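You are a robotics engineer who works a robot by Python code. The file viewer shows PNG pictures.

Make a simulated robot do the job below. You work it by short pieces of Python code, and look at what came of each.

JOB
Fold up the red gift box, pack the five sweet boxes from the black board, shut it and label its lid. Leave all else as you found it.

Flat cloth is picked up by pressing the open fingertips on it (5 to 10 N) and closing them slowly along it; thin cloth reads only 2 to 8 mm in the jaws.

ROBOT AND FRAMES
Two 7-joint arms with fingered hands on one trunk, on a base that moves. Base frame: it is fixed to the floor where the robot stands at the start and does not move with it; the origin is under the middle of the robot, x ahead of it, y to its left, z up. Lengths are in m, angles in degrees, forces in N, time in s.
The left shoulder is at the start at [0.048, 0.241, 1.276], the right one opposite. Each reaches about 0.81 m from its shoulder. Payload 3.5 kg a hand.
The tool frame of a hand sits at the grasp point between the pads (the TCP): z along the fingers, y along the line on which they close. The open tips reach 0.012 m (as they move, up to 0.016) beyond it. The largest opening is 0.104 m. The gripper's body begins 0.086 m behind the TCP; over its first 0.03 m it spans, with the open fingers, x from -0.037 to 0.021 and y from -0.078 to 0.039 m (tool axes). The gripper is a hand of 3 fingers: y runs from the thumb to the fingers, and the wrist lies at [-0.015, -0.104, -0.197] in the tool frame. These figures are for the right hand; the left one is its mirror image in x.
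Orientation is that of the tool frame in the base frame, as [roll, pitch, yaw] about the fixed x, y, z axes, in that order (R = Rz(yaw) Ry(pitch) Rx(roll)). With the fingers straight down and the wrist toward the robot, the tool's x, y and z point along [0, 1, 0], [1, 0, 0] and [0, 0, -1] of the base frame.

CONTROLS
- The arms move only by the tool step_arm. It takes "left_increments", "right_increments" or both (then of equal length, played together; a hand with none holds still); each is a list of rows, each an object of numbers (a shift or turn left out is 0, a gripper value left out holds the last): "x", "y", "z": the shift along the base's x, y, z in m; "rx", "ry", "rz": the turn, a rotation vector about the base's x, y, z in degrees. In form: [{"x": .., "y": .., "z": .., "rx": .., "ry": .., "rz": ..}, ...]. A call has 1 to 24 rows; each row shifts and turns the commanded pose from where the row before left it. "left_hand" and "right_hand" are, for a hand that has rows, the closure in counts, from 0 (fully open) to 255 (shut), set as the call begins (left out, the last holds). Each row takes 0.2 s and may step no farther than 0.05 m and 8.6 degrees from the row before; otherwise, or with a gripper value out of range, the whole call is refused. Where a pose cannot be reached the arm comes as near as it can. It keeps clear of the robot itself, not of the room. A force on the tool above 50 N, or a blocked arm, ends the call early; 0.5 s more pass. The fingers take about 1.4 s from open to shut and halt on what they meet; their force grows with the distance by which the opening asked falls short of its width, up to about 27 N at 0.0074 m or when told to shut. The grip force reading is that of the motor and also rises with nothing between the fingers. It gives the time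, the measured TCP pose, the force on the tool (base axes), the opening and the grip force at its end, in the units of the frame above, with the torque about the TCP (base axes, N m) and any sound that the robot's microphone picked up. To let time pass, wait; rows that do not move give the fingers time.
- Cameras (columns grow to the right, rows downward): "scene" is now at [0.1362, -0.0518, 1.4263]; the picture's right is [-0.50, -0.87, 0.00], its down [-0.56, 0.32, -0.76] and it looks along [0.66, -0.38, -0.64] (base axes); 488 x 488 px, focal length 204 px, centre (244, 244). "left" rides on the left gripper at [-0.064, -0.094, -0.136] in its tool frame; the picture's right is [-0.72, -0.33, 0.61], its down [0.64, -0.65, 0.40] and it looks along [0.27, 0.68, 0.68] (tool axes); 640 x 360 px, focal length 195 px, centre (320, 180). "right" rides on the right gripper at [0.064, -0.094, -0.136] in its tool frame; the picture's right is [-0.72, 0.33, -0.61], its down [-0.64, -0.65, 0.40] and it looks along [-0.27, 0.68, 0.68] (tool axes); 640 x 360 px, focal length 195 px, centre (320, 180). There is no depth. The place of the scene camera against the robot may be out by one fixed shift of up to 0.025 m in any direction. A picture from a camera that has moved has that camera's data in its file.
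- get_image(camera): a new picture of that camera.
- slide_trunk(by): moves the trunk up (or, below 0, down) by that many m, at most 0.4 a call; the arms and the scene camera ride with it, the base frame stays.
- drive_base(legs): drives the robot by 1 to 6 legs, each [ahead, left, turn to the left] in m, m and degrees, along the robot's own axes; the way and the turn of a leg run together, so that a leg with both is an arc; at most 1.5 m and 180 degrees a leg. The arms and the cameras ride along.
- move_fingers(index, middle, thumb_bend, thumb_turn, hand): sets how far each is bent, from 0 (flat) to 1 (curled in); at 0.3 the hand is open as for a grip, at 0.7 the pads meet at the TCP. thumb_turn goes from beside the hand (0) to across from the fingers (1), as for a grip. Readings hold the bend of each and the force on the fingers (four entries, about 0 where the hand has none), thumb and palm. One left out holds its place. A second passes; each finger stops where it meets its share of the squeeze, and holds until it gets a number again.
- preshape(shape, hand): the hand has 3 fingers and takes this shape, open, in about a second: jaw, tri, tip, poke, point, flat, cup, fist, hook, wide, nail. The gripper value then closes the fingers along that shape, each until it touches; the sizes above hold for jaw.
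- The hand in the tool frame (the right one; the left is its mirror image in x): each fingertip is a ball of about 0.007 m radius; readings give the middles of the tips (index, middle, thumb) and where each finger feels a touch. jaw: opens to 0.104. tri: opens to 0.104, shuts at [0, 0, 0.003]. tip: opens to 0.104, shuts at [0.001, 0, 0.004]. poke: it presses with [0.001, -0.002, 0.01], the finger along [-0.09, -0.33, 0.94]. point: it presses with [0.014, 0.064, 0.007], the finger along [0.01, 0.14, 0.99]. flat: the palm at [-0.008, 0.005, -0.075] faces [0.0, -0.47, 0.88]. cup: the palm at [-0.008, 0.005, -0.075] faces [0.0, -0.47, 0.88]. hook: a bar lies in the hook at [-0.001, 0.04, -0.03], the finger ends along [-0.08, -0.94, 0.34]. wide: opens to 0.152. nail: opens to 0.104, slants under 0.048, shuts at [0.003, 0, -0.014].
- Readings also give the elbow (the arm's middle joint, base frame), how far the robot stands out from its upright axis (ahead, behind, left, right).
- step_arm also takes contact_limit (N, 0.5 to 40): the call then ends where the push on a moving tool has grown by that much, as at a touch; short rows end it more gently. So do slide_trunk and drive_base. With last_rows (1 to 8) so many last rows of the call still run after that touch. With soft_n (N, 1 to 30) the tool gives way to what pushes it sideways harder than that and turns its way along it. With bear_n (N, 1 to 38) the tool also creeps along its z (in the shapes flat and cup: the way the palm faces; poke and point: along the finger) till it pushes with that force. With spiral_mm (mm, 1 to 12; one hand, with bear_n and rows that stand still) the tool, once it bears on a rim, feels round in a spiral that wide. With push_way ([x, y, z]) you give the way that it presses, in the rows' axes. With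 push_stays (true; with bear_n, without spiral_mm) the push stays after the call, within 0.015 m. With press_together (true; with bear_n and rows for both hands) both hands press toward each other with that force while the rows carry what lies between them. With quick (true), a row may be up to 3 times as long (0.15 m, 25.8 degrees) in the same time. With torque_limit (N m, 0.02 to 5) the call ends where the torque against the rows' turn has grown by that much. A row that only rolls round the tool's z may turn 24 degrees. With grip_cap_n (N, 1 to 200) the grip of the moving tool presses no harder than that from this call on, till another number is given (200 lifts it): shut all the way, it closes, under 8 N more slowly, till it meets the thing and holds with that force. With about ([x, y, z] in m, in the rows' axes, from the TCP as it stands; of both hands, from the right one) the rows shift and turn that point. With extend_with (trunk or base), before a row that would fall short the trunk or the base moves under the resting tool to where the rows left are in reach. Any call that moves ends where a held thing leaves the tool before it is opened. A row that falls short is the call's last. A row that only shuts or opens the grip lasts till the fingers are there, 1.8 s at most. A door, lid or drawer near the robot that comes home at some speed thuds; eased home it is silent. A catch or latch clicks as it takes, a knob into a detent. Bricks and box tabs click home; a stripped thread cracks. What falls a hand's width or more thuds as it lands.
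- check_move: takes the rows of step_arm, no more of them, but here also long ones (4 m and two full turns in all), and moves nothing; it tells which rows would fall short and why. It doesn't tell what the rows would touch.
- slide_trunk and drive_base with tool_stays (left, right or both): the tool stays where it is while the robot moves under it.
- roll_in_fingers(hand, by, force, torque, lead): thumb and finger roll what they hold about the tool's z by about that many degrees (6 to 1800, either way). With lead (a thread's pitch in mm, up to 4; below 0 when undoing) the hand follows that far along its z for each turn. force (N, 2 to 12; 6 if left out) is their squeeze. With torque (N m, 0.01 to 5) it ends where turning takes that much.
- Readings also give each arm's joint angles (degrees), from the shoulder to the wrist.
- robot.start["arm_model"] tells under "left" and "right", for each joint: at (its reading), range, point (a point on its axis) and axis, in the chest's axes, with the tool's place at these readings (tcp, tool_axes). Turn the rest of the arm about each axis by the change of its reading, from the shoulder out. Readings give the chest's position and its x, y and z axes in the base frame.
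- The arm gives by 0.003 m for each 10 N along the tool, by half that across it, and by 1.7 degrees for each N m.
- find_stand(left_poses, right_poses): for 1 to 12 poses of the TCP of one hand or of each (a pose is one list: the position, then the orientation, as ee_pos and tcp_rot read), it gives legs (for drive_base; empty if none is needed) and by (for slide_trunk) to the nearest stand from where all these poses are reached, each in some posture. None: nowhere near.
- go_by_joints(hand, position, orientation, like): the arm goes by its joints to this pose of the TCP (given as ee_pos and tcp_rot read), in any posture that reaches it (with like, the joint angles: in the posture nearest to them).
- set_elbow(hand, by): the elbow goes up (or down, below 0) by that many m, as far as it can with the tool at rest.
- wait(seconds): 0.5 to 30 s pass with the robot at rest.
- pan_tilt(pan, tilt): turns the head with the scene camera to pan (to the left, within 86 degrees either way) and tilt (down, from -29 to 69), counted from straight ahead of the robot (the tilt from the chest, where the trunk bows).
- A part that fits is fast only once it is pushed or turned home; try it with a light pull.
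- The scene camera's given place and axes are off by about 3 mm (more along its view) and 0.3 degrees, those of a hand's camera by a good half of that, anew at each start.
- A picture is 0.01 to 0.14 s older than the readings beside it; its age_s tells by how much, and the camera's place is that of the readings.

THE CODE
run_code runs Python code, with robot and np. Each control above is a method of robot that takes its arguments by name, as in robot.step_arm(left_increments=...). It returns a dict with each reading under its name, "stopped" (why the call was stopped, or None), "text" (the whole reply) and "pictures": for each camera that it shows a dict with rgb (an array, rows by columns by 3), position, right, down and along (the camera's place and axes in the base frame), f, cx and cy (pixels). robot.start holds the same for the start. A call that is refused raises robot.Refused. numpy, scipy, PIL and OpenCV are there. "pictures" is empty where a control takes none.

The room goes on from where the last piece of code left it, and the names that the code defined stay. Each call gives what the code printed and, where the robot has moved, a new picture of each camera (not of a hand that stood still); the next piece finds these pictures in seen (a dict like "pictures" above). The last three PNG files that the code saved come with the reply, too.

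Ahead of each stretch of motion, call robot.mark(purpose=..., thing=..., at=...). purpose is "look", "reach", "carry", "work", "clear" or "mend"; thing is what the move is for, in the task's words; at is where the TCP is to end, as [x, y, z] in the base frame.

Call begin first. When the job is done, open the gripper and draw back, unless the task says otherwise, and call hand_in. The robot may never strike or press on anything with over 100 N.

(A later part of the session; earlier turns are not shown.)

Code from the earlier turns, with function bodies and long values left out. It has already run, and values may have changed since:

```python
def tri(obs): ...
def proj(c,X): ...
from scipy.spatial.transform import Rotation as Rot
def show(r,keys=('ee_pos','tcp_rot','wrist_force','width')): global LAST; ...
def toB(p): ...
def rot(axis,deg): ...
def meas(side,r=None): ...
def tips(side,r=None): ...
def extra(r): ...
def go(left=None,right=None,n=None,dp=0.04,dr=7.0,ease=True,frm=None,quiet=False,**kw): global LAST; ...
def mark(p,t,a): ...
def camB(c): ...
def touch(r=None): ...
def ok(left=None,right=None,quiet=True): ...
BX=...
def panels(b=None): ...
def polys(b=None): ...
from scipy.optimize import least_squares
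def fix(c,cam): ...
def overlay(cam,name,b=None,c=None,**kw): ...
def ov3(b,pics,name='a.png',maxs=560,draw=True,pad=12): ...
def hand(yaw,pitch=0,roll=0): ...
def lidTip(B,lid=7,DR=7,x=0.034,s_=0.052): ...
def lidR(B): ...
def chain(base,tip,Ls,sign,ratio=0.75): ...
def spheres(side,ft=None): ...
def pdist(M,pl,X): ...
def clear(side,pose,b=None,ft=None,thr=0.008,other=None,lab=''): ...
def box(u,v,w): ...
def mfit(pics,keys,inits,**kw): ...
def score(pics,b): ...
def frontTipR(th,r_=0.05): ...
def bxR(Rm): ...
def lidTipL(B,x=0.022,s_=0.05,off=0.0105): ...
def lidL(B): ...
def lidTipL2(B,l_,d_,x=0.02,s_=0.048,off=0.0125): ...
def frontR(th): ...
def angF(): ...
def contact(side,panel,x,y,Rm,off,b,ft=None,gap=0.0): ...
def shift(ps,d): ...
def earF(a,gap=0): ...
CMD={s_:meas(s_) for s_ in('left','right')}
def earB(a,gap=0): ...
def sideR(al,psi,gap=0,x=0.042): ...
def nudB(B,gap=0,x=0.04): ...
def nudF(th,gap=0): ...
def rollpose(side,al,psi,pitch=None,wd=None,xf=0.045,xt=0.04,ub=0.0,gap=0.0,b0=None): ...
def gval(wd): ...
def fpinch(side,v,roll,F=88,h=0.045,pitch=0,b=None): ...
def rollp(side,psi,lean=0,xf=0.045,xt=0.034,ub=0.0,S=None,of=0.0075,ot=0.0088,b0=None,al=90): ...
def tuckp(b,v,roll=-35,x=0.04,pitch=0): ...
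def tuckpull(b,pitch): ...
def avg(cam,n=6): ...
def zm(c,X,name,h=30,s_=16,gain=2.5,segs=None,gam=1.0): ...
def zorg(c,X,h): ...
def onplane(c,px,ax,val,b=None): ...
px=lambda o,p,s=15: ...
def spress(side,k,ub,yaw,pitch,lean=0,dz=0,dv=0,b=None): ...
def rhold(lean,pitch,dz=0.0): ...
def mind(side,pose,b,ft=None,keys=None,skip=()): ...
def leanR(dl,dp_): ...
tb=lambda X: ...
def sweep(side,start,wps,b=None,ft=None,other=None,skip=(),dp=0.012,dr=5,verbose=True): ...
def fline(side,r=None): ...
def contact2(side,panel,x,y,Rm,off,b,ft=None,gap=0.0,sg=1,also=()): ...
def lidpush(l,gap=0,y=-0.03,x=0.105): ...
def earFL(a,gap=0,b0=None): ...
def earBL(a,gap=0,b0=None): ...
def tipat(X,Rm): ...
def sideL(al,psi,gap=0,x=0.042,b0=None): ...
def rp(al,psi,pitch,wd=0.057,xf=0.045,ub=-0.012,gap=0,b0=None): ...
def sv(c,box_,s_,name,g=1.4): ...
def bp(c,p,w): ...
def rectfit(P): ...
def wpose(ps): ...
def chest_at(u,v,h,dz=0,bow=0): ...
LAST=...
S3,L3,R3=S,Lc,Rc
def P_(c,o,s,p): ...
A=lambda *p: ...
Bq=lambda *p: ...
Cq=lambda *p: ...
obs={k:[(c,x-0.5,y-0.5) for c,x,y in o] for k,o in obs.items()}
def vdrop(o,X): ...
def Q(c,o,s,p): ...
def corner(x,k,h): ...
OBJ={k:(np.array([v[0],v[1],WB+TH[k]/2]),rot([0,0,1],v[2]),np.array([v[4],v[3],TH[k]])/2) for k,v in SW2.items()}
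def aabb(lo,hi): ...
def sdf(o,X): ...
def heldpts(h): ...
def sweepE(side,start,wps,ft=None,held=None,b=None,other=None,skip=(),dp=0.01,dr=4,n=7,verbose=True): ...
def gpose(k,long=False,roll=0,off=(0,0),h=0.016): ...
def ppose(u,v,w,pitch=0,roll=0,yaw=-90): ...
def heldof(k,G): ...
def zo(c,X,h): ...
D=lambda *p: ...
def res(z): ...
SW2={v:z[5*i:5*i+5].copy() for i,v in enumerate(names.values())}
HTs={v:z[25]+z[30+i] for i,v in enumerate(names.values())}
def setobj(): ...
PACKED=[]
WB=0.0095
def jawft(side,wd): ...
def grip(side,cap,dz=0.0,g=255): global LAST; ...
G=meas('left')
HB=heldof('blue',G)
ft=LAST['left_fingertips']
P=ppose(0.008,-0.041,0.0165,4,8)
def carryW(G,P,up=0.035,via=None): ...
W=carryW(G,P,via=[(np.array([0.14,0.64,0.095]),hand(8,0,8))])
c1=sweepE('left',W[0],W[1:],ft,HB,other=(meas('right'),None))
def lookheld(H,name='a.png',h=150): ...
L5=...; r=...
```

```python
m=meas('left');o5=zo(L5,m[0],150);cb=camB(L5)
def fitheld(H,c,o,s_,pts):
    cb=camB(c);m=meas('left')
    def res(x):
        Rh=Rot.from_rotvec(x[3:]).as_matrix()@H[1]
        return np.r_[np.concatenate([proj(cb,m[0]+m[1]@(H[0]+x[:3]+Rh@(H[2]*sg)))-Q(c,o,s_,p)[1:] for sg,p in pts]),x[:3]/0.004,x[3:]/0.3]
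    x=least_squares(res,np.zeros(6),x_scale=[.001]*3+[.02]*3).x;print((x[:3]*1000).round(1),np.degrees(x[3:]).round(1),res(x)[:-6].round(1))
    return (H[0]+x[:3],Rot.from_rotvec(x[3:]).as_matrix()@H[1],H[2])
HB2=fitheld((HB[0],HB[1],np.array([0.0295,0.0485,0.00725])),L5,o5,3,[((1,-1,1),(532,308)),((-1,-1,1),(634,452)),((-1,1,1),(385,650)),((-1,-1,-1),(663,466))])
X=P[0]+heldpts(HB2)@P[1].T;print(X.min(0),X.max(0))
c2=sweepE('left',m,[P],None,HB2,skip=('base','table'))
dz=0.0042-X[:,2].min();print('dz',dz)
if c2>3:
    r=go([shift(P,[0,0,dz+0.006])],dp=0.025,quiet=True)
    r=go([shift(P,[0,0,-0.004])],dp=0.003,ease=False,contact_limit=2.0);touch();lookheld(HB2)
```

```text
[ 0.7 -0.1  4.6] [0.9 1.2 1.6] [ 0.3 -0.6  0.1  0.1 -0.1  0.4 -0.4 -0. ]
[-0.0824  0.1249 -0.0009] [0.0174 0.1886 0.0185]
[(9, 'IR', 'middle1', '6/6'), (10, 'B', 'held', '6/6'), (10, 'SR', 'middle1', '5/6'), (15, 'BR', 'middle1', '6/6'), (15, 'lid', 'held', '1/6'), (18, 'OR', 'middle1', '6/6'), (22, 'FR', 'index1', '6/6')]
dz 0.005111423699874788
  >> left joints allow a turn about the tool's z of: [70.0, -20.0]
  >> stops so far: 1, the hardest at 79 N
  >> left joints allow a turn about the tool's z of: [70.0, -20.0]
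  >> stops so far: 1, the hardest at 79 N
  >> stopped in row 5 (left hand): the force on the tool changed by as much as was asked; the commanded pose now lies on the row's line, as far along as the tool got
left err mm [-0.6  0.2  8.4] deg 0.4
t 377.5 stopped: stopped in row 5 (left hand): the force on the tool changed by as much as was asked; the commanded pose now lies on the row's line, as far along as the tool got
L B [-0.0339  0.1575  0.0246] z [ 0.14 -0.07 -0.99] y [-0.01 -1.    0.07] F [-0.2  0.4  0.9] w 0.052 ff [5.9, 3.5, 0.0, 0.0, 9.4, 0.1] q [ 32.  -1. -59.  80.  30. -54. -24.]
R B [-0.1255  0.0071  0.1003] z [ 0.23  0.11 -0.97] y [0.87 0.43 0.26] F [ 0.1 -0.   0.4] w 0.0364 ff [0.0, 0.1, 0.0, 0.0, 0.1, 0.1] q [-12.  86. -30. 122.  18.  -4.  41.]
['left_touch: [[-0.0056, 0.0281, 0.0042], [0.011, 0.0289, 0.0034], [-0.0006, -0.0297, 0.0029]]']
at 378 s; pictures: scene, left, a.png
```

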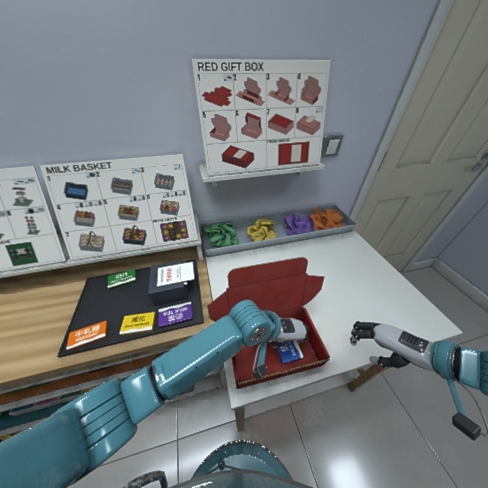

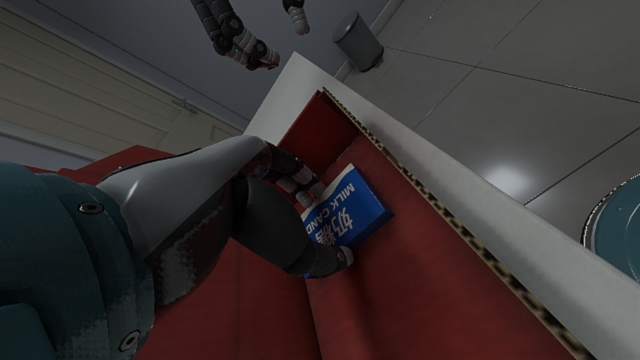

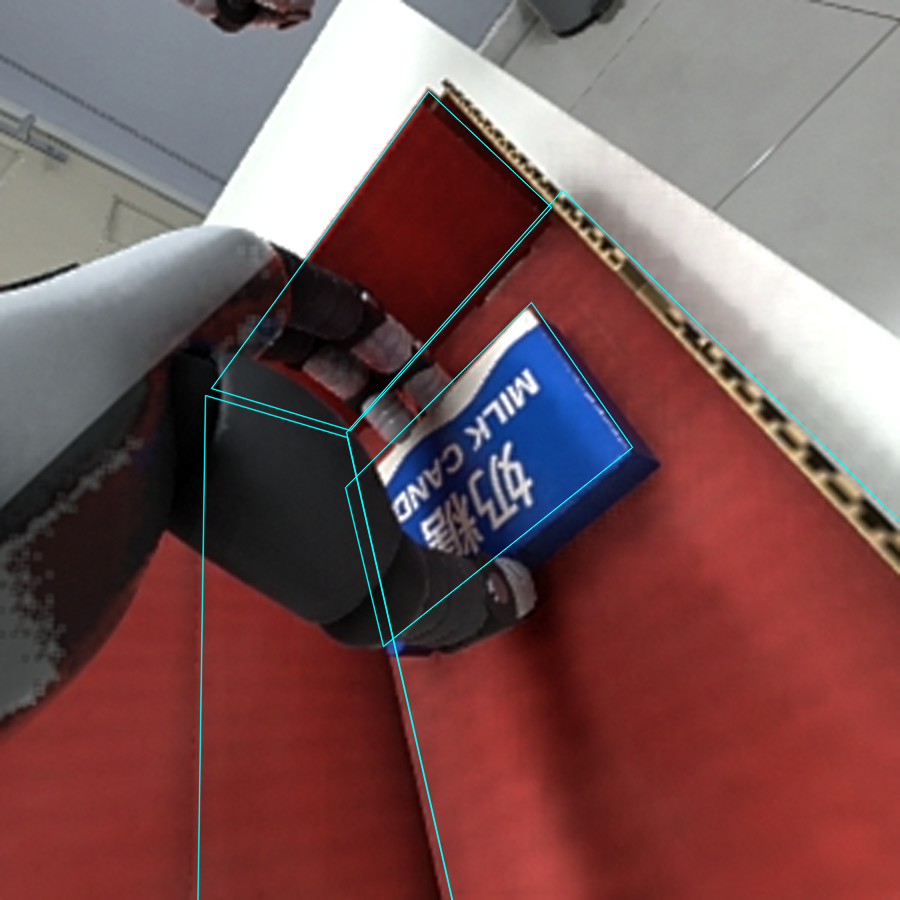

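```python
m=meas('left');CMD['left']=m
def placed(k,H,m,w):
    c=m[0]+m[1]@H[0];Rw=m[1]@H[1];y=np.degrees(np.arctan2(Rw[1,0],Rw[0,0]));OBJ[k]=(np.array([c[0],c[1],w+H[2][2]]),rot([0,0,1],y),H[2]);print(k,'at',c.round(4),round(y,1))
placed('blue',HB2,m,0.0042)
G=gpose('yellow',0,4,(0,0.004),h=0.012)
W1=[shift(m,[0,0,0.03]),shift(m,[-0.006,0.008,0.075])]
W2=[(np.array([-0.055,0.28,0.108]),hand(-88,2,8)),(np.array([-0.045,0.40,0.105]),hand(-68,0,8)),(np.array([0.05,0.53,0.09]),hand(-25,0,6)),shift(G,[-0.004,0,0.042]),shift(G,[0,0,0.025])]
c1=sweepE('left',m,W1,jawft('left',0.065),skip=('base','table','blue'));c2=sweepE('left',W1[-1],W2,jawft('left',0.076));sweepE('left',W2[-1],[G],jawft('left',0.076))
if c1>1 and c2>6 and ok(W1+W2):
    mark('clear','blue sweet box',W1[-1][0]);r=robot.step_arm(left_increments=[{'z':0}],left_hand=gval(0.065));show(r)
    r=go(W1,dp=0.03,quiet=True)
    mark('reach','yellow sweet box',G[0]);r=go(W2,left_hand=gval(0.076))
    L6=avg('left',8);S6=avg('scene',4)
    segs=[[corner(v,k,HTs[n]) for k in('FL','FR','BR','BL','FL')] for n,v in SW2.items() if n in('yellow','purple')]
    zm(L6,[0.13,0.53,0.02],'a.png',h=140,s_=4,gain=2.2,segs=segs)
    def topseg(o): return [o[0]+o[1]@(o[2]*[a,b_,1]) for a,b_ in((1,1),(1,-1),(-1,-1),(-1,1),(1,1))]
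    zm(S6,box(0,0,0.02),'b.png',h=60,s_=8,gain=1.3,segs=[topseg(OBJ['blue'])]+[np.vstack([pl,pl[:1]]) for k,pl in polys(BX).items() if k in('base','F','B')])
```

```text
blue at [-0.0331  0.1569  0.0132] -92.1
[(6, 'IR', 'middle1', '1/9'), (7, 'SR', 'middle1', '1/9'), (13, 'BR', 'middle1', '1/9'), (14, 'OR', 'middle1', '1/9'), (17, 'FR', 'index1', '1/9'), (34, 'T', 'wrist', '1/9'), (34, 'lid', 'wrist', '1/9')]
[(15, 'DL', 'middle1', '27/52'), (18, 'yellow', 'indextip', '52/52'), (19, 'block', 'index1', '52/52'), (21, 'SL', 'thumbtip', '11/52'), (22, 'IL', 'thumbtip', '11/52'), (22, 'OL', 'indextip', '21/52'), (25, 'board', 'indextip', '52/52')]
[(0, 'board', 'indextip', '4/4'), (7, 'shelf', 'indextip', '4/4'), (9, 'yellow', 'middletip', '4/4'), (18, 'block', 'index0', '3/4'), (47, 'label', 'index1', '1/4'), (47, 'purple', 'index2', '4/4'), (73, 'orange', 'thumbtip', '4/4')]
t 378.7 stopped: None
L B [-0.0338  0.1575  0.0244] z [ 0.14 -0.07 -0.99] y [-0.01 -1.    0.07] F [-1.  -0.1  0.5] w 0.065 ff [0.0, 0.0, 0.0, 0.0, 0.0, 0.0] q [ 32.  -1. -59.  80.  30. -54. -24.]
R B [-0.1255  0.0069  0.1003] z [ 0.23  0.11 -0.97] y [0.87 0.43 0.26] F [-0.3  0.3  0.6] w 0.0364 ff [0.0, 0.0, 0.0, 0.0, 0.0, 0.0] q [-12.  86. -30. 122.  18.  -4.  41.]
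  >> left joints allow a turn about the tool's z of: [90.0, -30.0]
  >> stops so far: 1, the hardest at 79 N
  >> left joints allow a turn about the tool's z of: [200.0, -190.0]
  >> stops so far: 1, the hardest at 79 N
left err mm [-1.3 -0.5 -1.6] deg 0.3
t 383.8 stopped: None
L B [0.1293 0.5776 0.0449] z [ 0.01  0.07 -1.  ] y [ 0.99 -0.11  0.  ] F [-0.6 -1.   0.3] w 0.0767 ff [0.0, 0.0, 0.0, 0.0, 0.0, 0.0] q [  6.  32. -15. 108.  10. -69.  31.]
R B [-0.1255  0.0069  0.1002] z [ 0.23  0.11 -0.97] y [0.87 0.43 0.26] F [0.6 0.4 0.5] w 0.0364 ff [0.0, 0.0, 0.1, 0.0, 0.0, 0.1] q [-12.  86. -30. 122.  18.  -4.  41.]
at 384 s; pictures: scene, left, a.png, b.png
```

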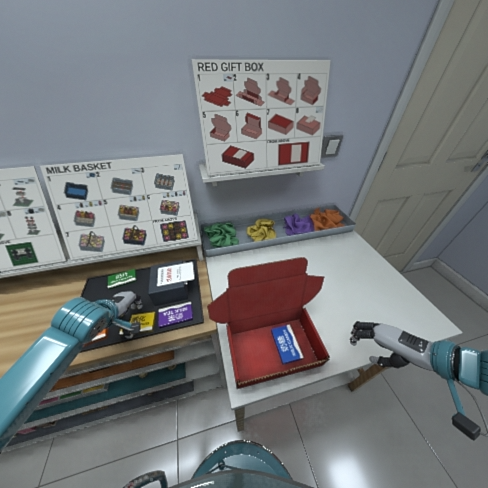

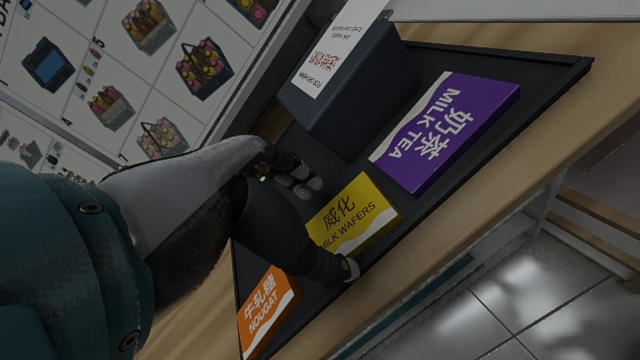

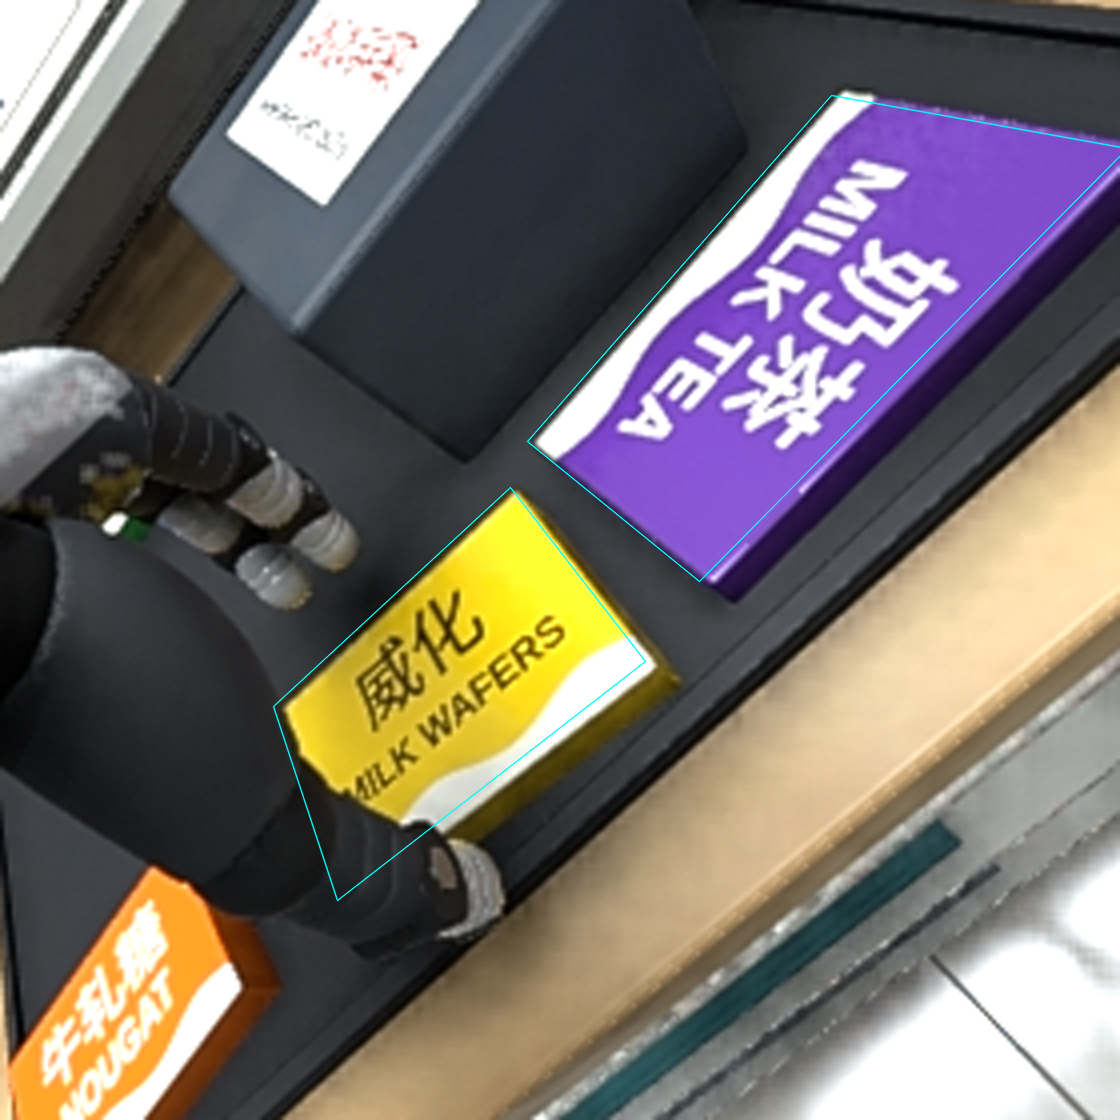

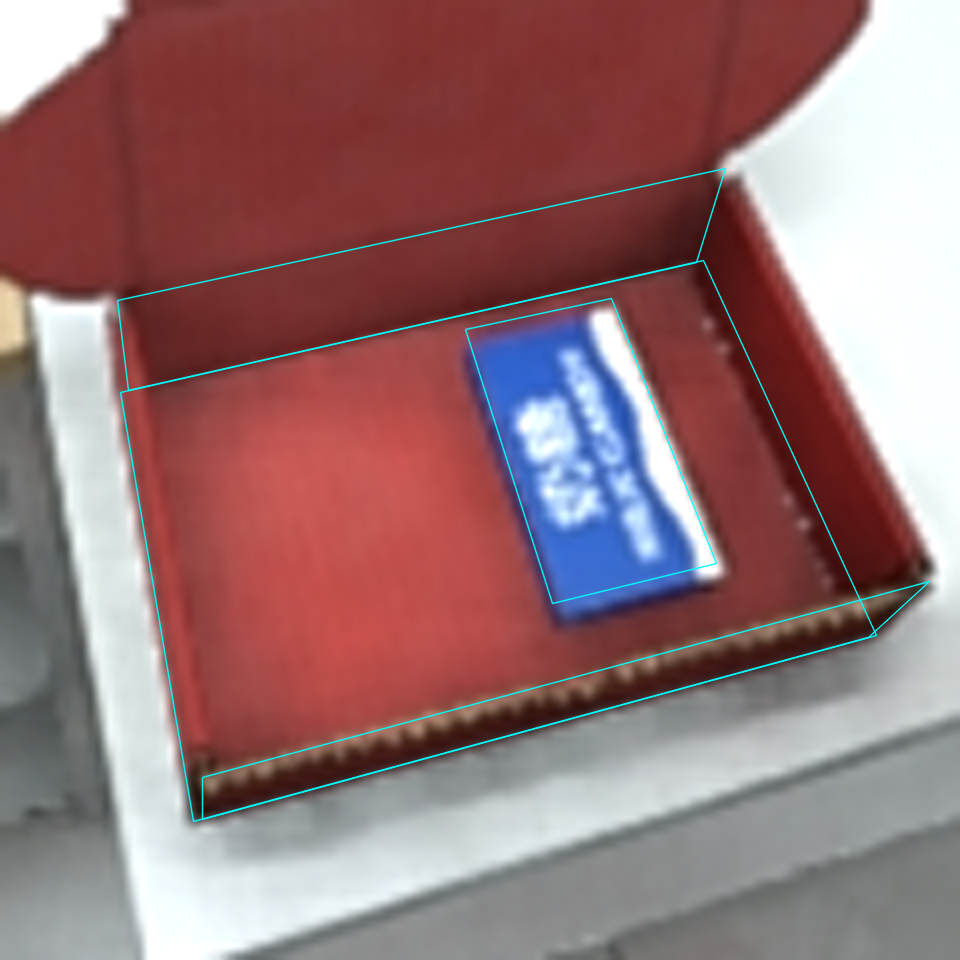

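```python
OBJ['blue']=(OBJ['blue'][0]+[-0.003,0,0],*OBJ['blue'][1:])
sv(L6,(330,170,450,290),9,'a.png',3.5)
sv(L6,(500,30,620,130),9,'b.png',3.5)
o6=zo(L6,[0.13,0.53,0.02],140);E=lambda *p:Q(L6,o6,4,p)
for k,p in {'ye_FR':(657,664),'ye_BR':(517,491),'ye_BL':(282,707),'pu_FL':(714,583),'pu_BL':(535,440),'pu_BR':(838,92)}.items():
    obs[k].append(E(*p));X,e=tri([x for x in obs[k] if x[0] is L3 or x[0] is L6]);print(k,toB(X).round(4),np.round(np.array(e)*1000,1),bp(L6,E(*p)[1:],0.0225).round(4))
for p in((681,684),(734,602),(277,990),(467,461),(748,147)): print(p,bp(L6,E(*p)[1:],0.0095).round(4))
```

```text
ye_FR [0.0973 0.5305 0.0225] [0.8 0.8] [0.0964 0.5303 0.0225]
ye_BR [0.1537 0.5254 0.0236] [1. 1.] [0.1534 0.5253 0.0225]
ye_BL [0.1637 0.616  0.0222] [0.6 0.6] [0.1625 0.6154 0.0225]
pu_FL [0.1023 0.5113 0.0207] [0.8 0.8] [0.1005 0.5111 0.0225]
pu_BL [0.1623 0.5131 0.0211] [0.5 0.5] [0.1604 0.5131 0.0225]
pu_BR [0.1649 0.4116 0.0222] [0.4 0.4] [0.1641 0.4119 0.0225]
(681, 684) [0.0957 0.531  0.0095]
(734, 602) [0.1008 0.5112 0.0095]
(277, 990) [0.1084 0.662  0.0095]
(467, 461) [0.1857 0.5303 0.0095]
(748, 147) [0.1861 0.422  0.0095]
at 384 s; pictures: a.png, b.png
```

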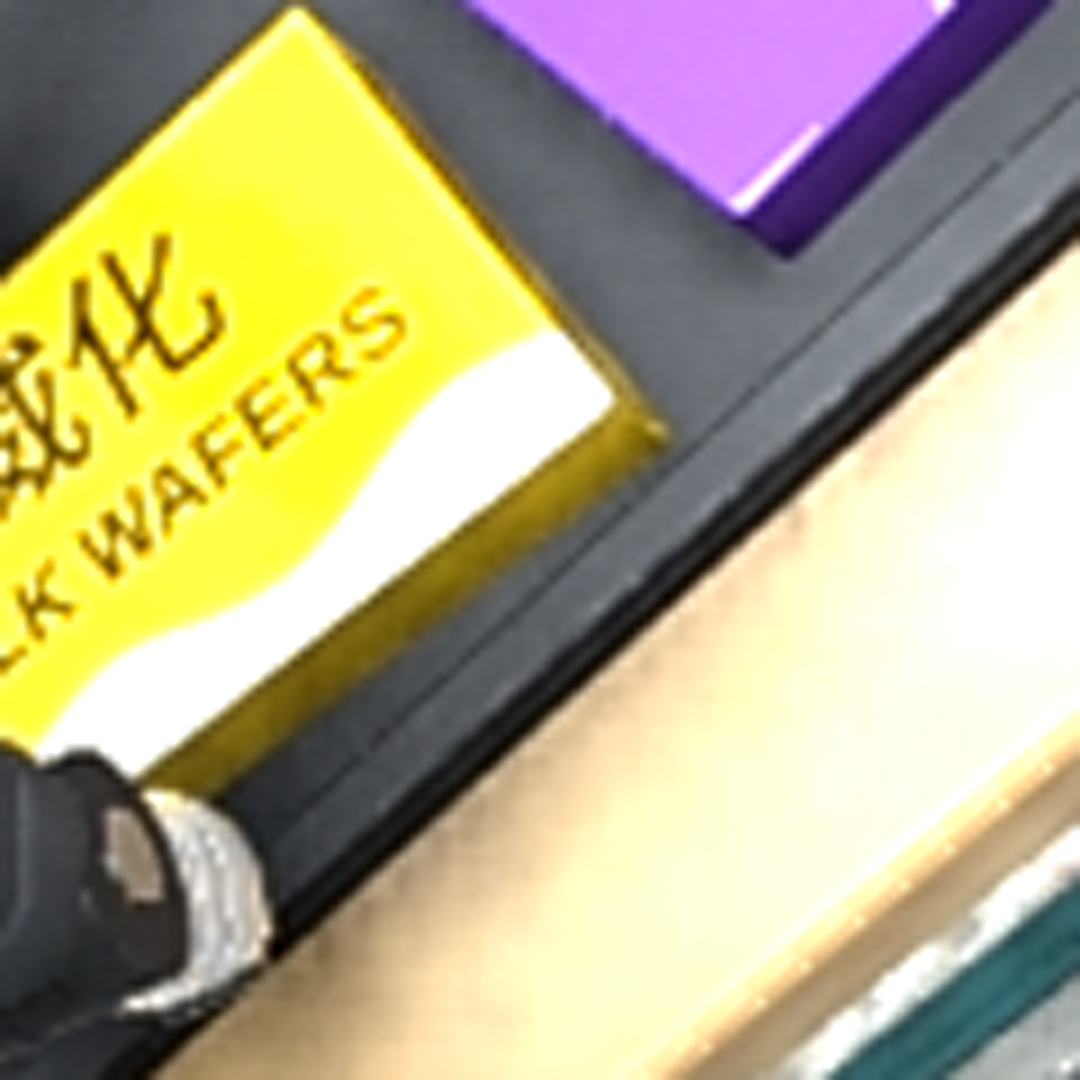

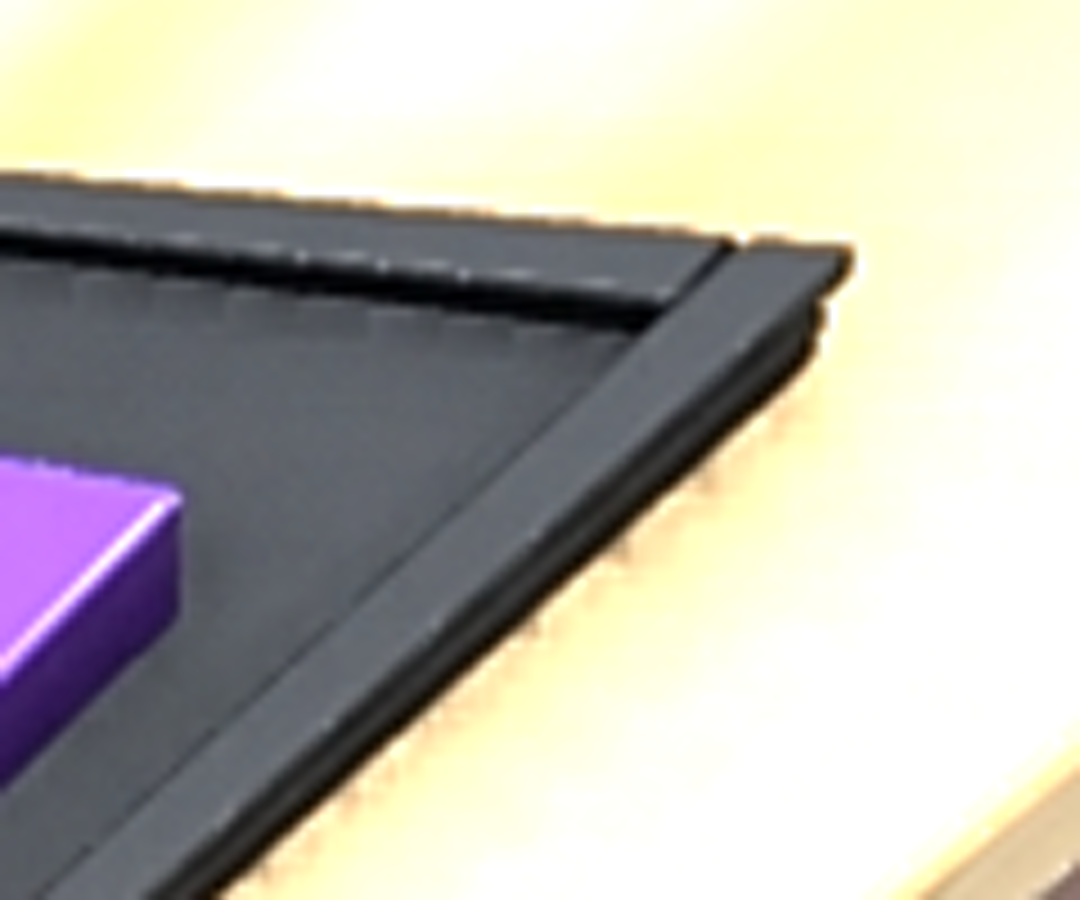

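```python
a=lambda p,w:bp(L6,Q(L6,(330,170),9,p)[1:],w).round(4);b_=lambda p,w:bp(L6,Q(L6,(500,30),9,p)[1:],w).round(4)
for w in(0.0095,0.0115,0.0125,0.0135): print(w,'front inner',a((400,715),w),a((1000,162),w),'outer',a((400,805),w),'right inner top',b_((300,258),w),'foot',b_((300,285),0.0095))
```

```text
0.0095 front inner [0.0938 0.5683 0.0095] [0.094  0.4933 0.0095] outer [0.0875 0.5736 0.0095] right inner top [0.1182 0.3808 0.0095] foot [0.1164 0.3831 0.0095]
0.0115 front inner [0.093  0.5676 0.0115] [0.0932 0.4936 0.0115] outer [0.0868 0.5728 0.0115] right inner top [0.117  0.3824 0.0115] foot [0.1164 0.3831 0.0095]
0.0125 front inner [0.0926 0.5673 0.0125] [0.0928 0.4937 0.0125] outer [0.0864 0.5725 0.0125] right inner top [0.1165 0.3832 0.0125] foot [0.1164 0.3831 0.0095]
0.0135 front inner [0.0922 0.5669 0.0135] [0.0924 0.4938 0.0135] outer [0.086  0.5721 0.0135] right inner top [0.1159 0.384  0.0135] foot [0.1164 0.3831 0.0095]
at 384 s; pictures: none, as the robot has not moved
```

```python
SW2['yellow']=np.array([0.1294,0.573,-5.8,0.091,0.057]);SW2['purple']=np.array([0.1326,0.4617,1.8,0.101,0.060]);setobj()
OBJ['rim']=aabb([0.0864,0.376,0.005],[0.0926,0.785,0.0125]);OBJ['block']=aabb([0.185,0.42,0.008],[0.303,0.532,0.083])
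G=gpose('yellow',0,4,(0,0.0),h=0.011);dy=G[1][:,1]
Wa=shift(G,dy*0.002+[0,0,0.0048]);Wb=shift(G,dy*0.007+[0,0,0.004]);Wc=shift(G,dy*0.0125+[0,0,0.0012])
sweepE('left',meas('left'),[shift(Wa,[0,0,0.006]),Wa,Wb,Wc],jawft('left',0.068),dp=0.002)
r=go([shift(Wa,[0,0,0.006]),Wa],dp=0.009,ease=False,left_hand=gval(0.068),quiet=True);print(meas('left')[0],tips('left').round(4))
r=go([Wb,Wc,shift(Wc,[0,0,-0.004])],dp=0.003,ease=False,contact_limit=2.0);print(tips('left').round(4));touch()
```

```text
[(-7, 'yellow', 'thumbtip', '17/17'), (1, 'board', 'indextip', '17/17'), (1, 'rim', 'thumbtip', '15/17'), (7, 'shelf', 'indextip', '17/17'), (10, 'block', 'index0', '17/17'), (37, 'label', 'index0', '17/17'), (43, 'purple', 'index2', '11/17')]
  >> left joints allow a turn about the tool's z of: [190.0, -180.0]
  >> stops so far: 1, the hardest at 79 N
[0.132  0.5727 0.0256] [[0.1706 0.5629 0.0214]
 [0.1743 0.5793 0.0216]
 [0.0927 0.5772 0.022 ]]
  >> left joints allow a turn about the tool's z of: [190.0, -170.0]
  >> stops so far: 1, the hardest at 79 N
  >> stopped in row 3 (left hand): the force on the tool changed by as much as was asked; the commanded pose now lies on the row's line, as far along as the tool got
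left err mm [-7.1  1.8  7.7] deg 0.2
t 386.0 stopped: stopped in row 3 (left hand): the force on the tool changed by as much as was asked; the commanded pose now lies on the row's line, as far along as the tool got
L B [0.1347 0.5736 0.0254] z [ 0.01  0.07 -1.  ] y [ 0.99 -0.1  -0.  ] F [-0.7  0.3  0.7] w 0.0684 ff [0.1, 0.1, 0.1, 0.0, 1.4, 0.0] q [  8.  30. -16. 104.   8. -66.  31.]
R B [-0.1256  0.0069  0.1002] z [ 0.23  0.11 -0.97] y [0.87 0.43 0.26] F [-0.4 -0.4 -0.9] w 0.0364 ff [0.0, 0.1, 0.0, 0.0, 0.0, 0.0] q [-12.  86. -30. 122.  18.  -4.  41.]
[[0.174  0.5638 0.021 ]
 [0.177  0.5802 0.0214]
 [0.0926 0.5787 0.0225]]
['left_touch: [-, -, [-0.0033, -0.0467, 0.0112]]']
at 386 s; pictures: scene, left
```

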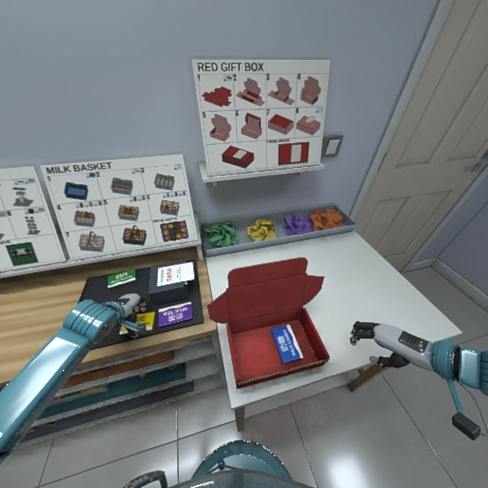

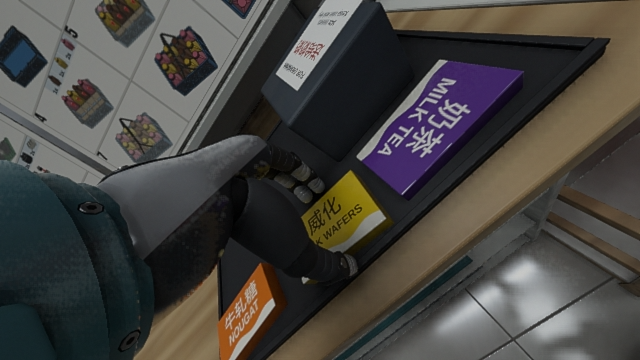

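```python
m=meas('left');CMD['left']=m
r=go([shift(m,dy*0.006+[0,0,0.0006]),shift(m,dy*0.012+[0,0,0.0])],dp=0.0061,ease=False,quiet=True);print(meas('left')[0]);touch()
r=go([shift(m,dy*0.012+[0,0,-0.008])],dp=0.003,ease=False,contact_limit=2.0,quiet=True);print(meas('left')[0],tips('left').round(4));touch()
if meas('left')[0][2]<0.0232:
    r=grip('left',10,0.0);show(r);touch();print(tips('left').round(4))
```

```text
>> left joints allow a turn about the tool's z of: [140.0, -150.0]
  >> stops so far: 1, the hardest at 79 N
[0.1473 0.571  0.0264]
[]
  >> left joints allow a turn about the tool's z of: [140.0, -150.0]
  >> stops so far: 1, the hardest at 79 N
  >> stopped in row 3 (left hand): the force on the tool changed by as much as was asked; the commanded pose now lies on the row's line, as far along as the tool got
[0.1473 0.5717 0.022 ] [[0.1878 0.5613 0.0175]
 [0.1896 0.5783 0.018 ]
 [0.106  0.576  0.0185]]
['left_touch: [[-0.0102, 0.0453, 0.0117], -, -]']
  >> left joints allow a turn about the tool's z of: [140.0, -150.0]
  >> stops so far: 1, the hardest at 79 N
t 389.6 stopped: None
L B [0.1477 0.5717 0.0222] z [ 0.01  0.07 -1.  ] y [ 0.99 -0.1   0.  ] F [0.7 0.5 1.3] w 0.0516 ff [6.0, 2.7, 0.0, 0.0, 6.9, 0.0] q [ 10.  30. -17. 100.   9. -65.  30.]
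R B [-0.1255  0.007   0.1002] z [ 0.23  0.11 -0.97] y [0.87 0.43 0.26] F [-0.1 -0.1 -0.2] w 0.0364 ff [0.0, 0.1, 0.0, 0.1, 0.0, 0.0] q [-12.  86. -30. 122.  18.  -4.  41.]
['left_touch: [[-0.0074, 0.0288, 0.0062], [0.0109, 0.0267, 0.0039], [-0.0004, -0.0276, 0.0033]]']
[[0.1797 0.563  0.0168]
 [0.1823 0.5795 0.0186]
 [0.1144 0.5752 0.0195]]
at 390 s; pictures: scene, left
```

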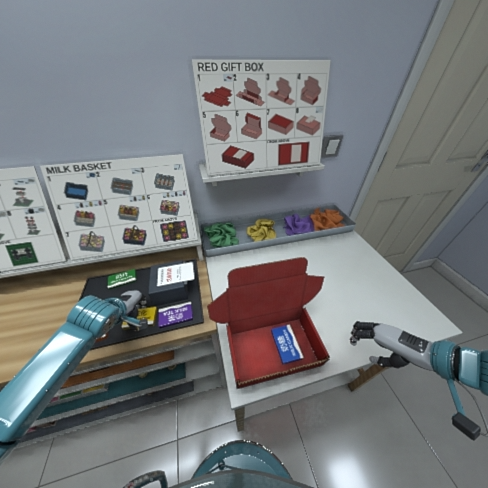

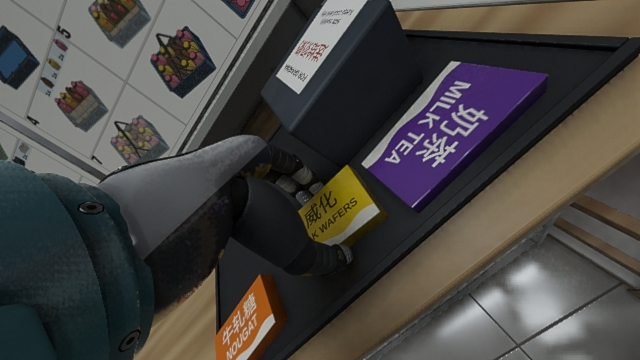

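```python
G=meas('left');OBJ['yellow']=(np.r_[G[0][:2],WB+0.0065],rot([0,0,1],-5.8),OBJ['yellow'][2]);HY=heldof('yellow',G);PACKED.append('yellow');del OBJ['yellow']
HY=(HY[0]+[0,0,0.002],HY[1],HY[2])
P=ppose(0.007,0.041,0.018,-3,8)
W=[shift(G,[0,0,0.03]),(np.array([0.10,0.56,0.08]),hand(-18,0,6)),(np.array([0.0,0.50,0.108]),hand(-55,0,8)),(np.array([-0.055,0.39,0.112]),hand(-82,0,8)),(np.array([-0.055,0.29,0.112]),P[1]),(np.r_[P[0][:2]+[-0.008,0.002],0.10],P[1]),(np.r_[P[0][:2],0.06],P[1])]
c1=sweepE('left',W[0],W[1:],None,HY);c2=sweepE('left',W[-1],[P],jawft('left',0.063),HY,skip=('base','table'))
if c1>8 and ok(W):
    mark('carry','yellow sweet box',P[0]);r=go(W);touch();L5=lookheld(HY)
```

```text
[(13, 'block', 'index1', '2/51'), (16, 'B', 'held', '51/51'), (17, 'IL', 'thumb2', '51/51'), (17, 'SL', 'thumb2', '51/51'), (19, 'lid', 'held', '51/51'), (20, 'purple', 'held', '1/51'), (21, 'OL', 'held', '37/51')]
[(3, 'blue', 'middle2', '5/5'), (11, 'IL', 'thumb1', '5/5'), (12, 'SL', 'thumb1', '3/5'), (15, 'B', 'held', '5/5'), (17, 'BL', 'thumb2', '5/5'), (18, 'FL', 'thumb1', '5/5'), (19, 'OL', 'thumb1', '5/5')]
  >> left joints allow a turn about the tool's z of: [120.0, -50.0]
  >> stops so far: 1, the hardest at 79 N
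  >> stopped in row 18 (left hand): the held thing left the tool; the commanded pose is now the measured one
left err mm [ 1.2 -0.1  0.5] deg 0.2
t 394.2 stopped: stopped in row 18 (left hand): the held thing left the tool; the commanded pose is now the measured one
L B [-0.0315  0.2392  0.0605] z [ 0.14  0.05 -0.99] y [-0.02 -1.   -0.05] F [-0.2  0.  -0.4] w 0.024 ff [0.0, 0.1, 0.1, 0.0, 0.0, 0.0] q [ 31.  10. -57. 100.  32. -70. -20.]
R B [-0.1255  0.0069  0.1002] z [ 0.23  0.11 -0.97] y [0.87 0.43 0.26] F [-0.  -0.2  0.3] w 0.0364 ff [0.1, 0.0, 0.0, 0.1, 0.0, 0.1] q [-12.  86. -30. 122.  18.  -4.  41.]
[]
at 395 s; pictures: scene, left, a.png
```

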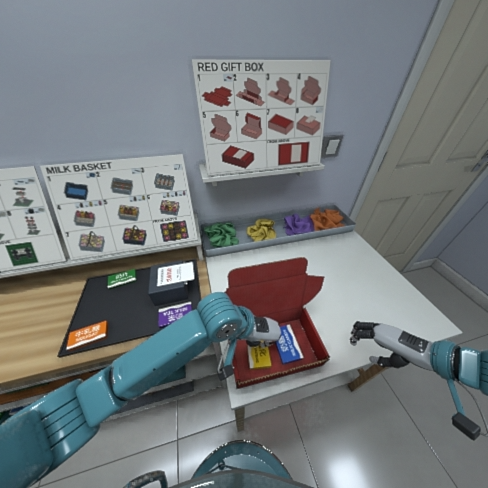

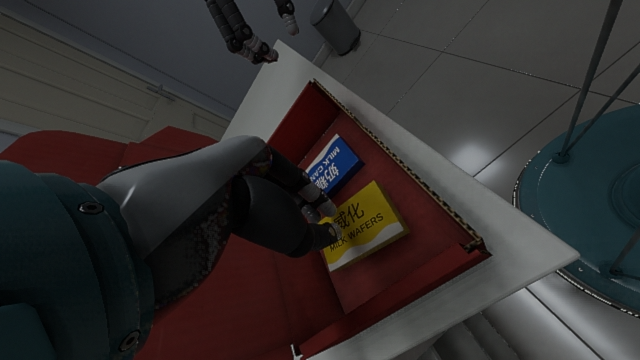

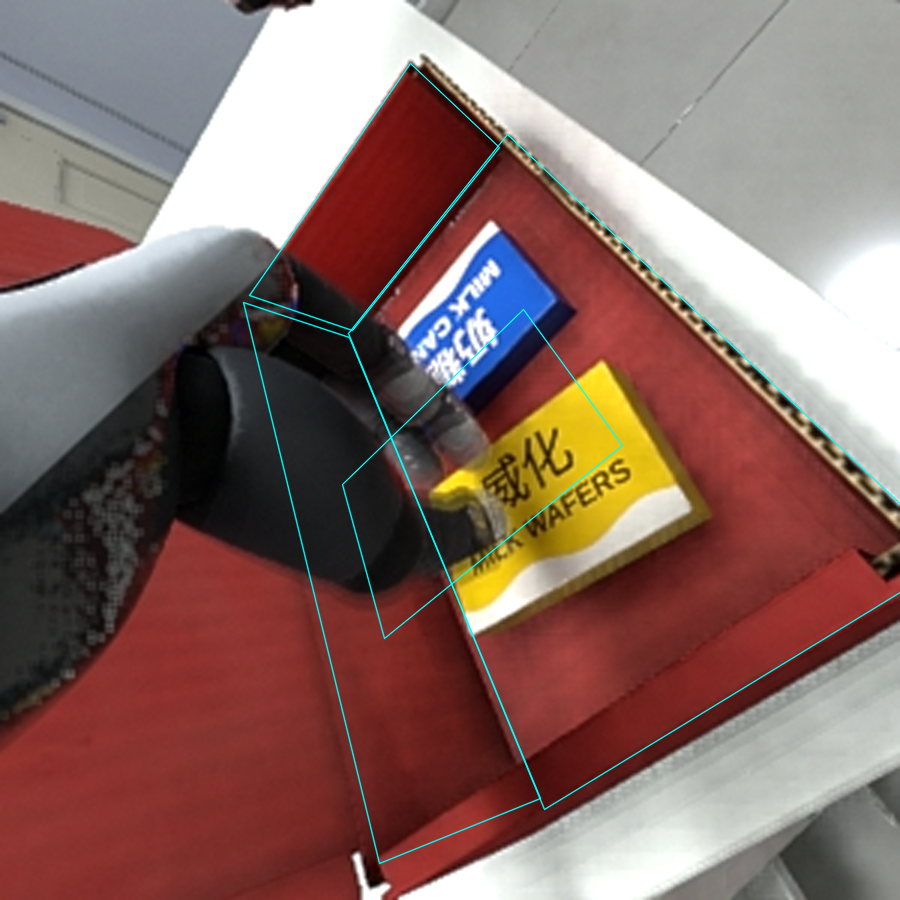

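```python
m=meas('left');CMD['left']=m;o5=zo(L5,m[0],150)
Mi=np.linalg.inv(panels(BX)['base'][0]);tob=lambda X:(Mi@np.r_[X,1])[:3]
Y=[bp(L5,Q(L5,o5,3,p)[1:],0.0172) for p in((603,360),(692,512),(472,634),(430,492))]
Bl=[bp(L5,Q(L5,o5,3,p)[1:],0.0187) for p in((493,221),(558,300))]
print([tob(x).round(4) for x in Y+Bl])
yc=(Y[0]+Y[2])/2;yy=np.degrees(np.arctan2(*(Y[0]-Y[1])[[1,0]]));print(yc,yy)
OBJ['yellow']=(np.r_[yc[:2],0.0107],rot([0,0,1],yy),np.array([0.0285,0.0455,0.0065]))
SW2['orange']=np.array([0.1265,0.7100,8.8,0.096,0.049]);setobj()
v=SW2['orange'];G=(np.r_[v[:2],0.0205],hand(v[2],1,3));dy=G[1][:,1]
W=[shift(m,[-0.008,0.01,0.045]),(np.array([-0.055,0.32,0.11]),hand(-84,0,8)),(np.array([-0.04,0.42,0.105]),hand(-62,0,8)),(np.array([0.05,0.58,0.085]),hand(-20,0,6)),shift(G,[-0.008,-0.015,0.045]),shift(G,[0,0,0.022])]
c1=sweepE('left',m,W,jawft('left',0.062))
if c1>6 and ok(W):
    mark('reach','orange sweet box',G[0]);r=go(W,left_hand=gval(0.062))
    L6=avg('left',8);S6=avg('scene',4)
    segs=[[corner(v,k,0.024) for k in('FL','FR','BR','BL','FL')] for n,v in SW2.items() if n in('orange','green')]+[[[0.0926,0.6,0.0125],[0.0926,0.75,0.0125]]]
    zm(L6,[0.17,0.69,0.02],'a.png',h=110,s_=5,gain=2.4,segs=segs)
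    zm(S6,box(0,0,0.02),'b.png',h=60,s_=8,gain=1.3,segs=[topseg(OBJ['blue']),topseg(OBJ['yellow'])]+[np.vstack([pl,pl[:1]]) for k,pl in polys(BX).items() if k in('base','F','B')])
```

```text
[array([-0.0381,  0.0219,  0.0135]), array([-0.0302,  0.0791,  0.0135]), array([0.0595, 0.0661, 0.0135]), array([0.0516, 0.01  , 0.0135]), array([-0.04  , -0.0683,  0.015 ]), array([-0.0398, -0.0099,  0.015 ])]
[-0.0289  0.2423  0.0172] -99.13973471588704
[(13, 'IL', 'thumb2', '1/58'), (13, 'orange', 'thumbtip', '58/58'), (14, 'SL', 'thumb2', '1/58'), (19, 'rim', 'thumbtip', '58/58'), (21, 'OL', 'thumb2', '1/58'), (22, 'board', 'thumbtip', '58/58'), (25, 'BL', 'thumb2', '1/58')]
  >> left joints allow a turn about the tool's z of: [190.0, -190.0]
  >> stops so far: 1, the hardest at 79 N
left err mm [-2.5  0.2 -0.8] deg 0.5
t 399.0 stopped: None
L B [0.124  0.7102 0.0417] z [ 0.    0.05 -1.  ] y [0.99 0.15 0.01] F [0.6 0.4 0.6] w 0.0616 ff [0.1, 0.0, 0.0, 0.0, 0.0, 0.0] q [ -6.  42.  -0. 106.  16. -62.  38.]
R B [-0.1256  0.0069  0.1003] z [ 0.23  0.11 -0.97] y [0.87 0.43 0.26] F [ 0.6 -0.4 -0.4] w 0.0364 ff [0.0, 0.0, 0.0, 0.0, 0.1, 0.0] q [-12.  86. -30. 122.  18.  -4.  41.]
at 399 s; pictures: scene, left, a.png, b.png
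```

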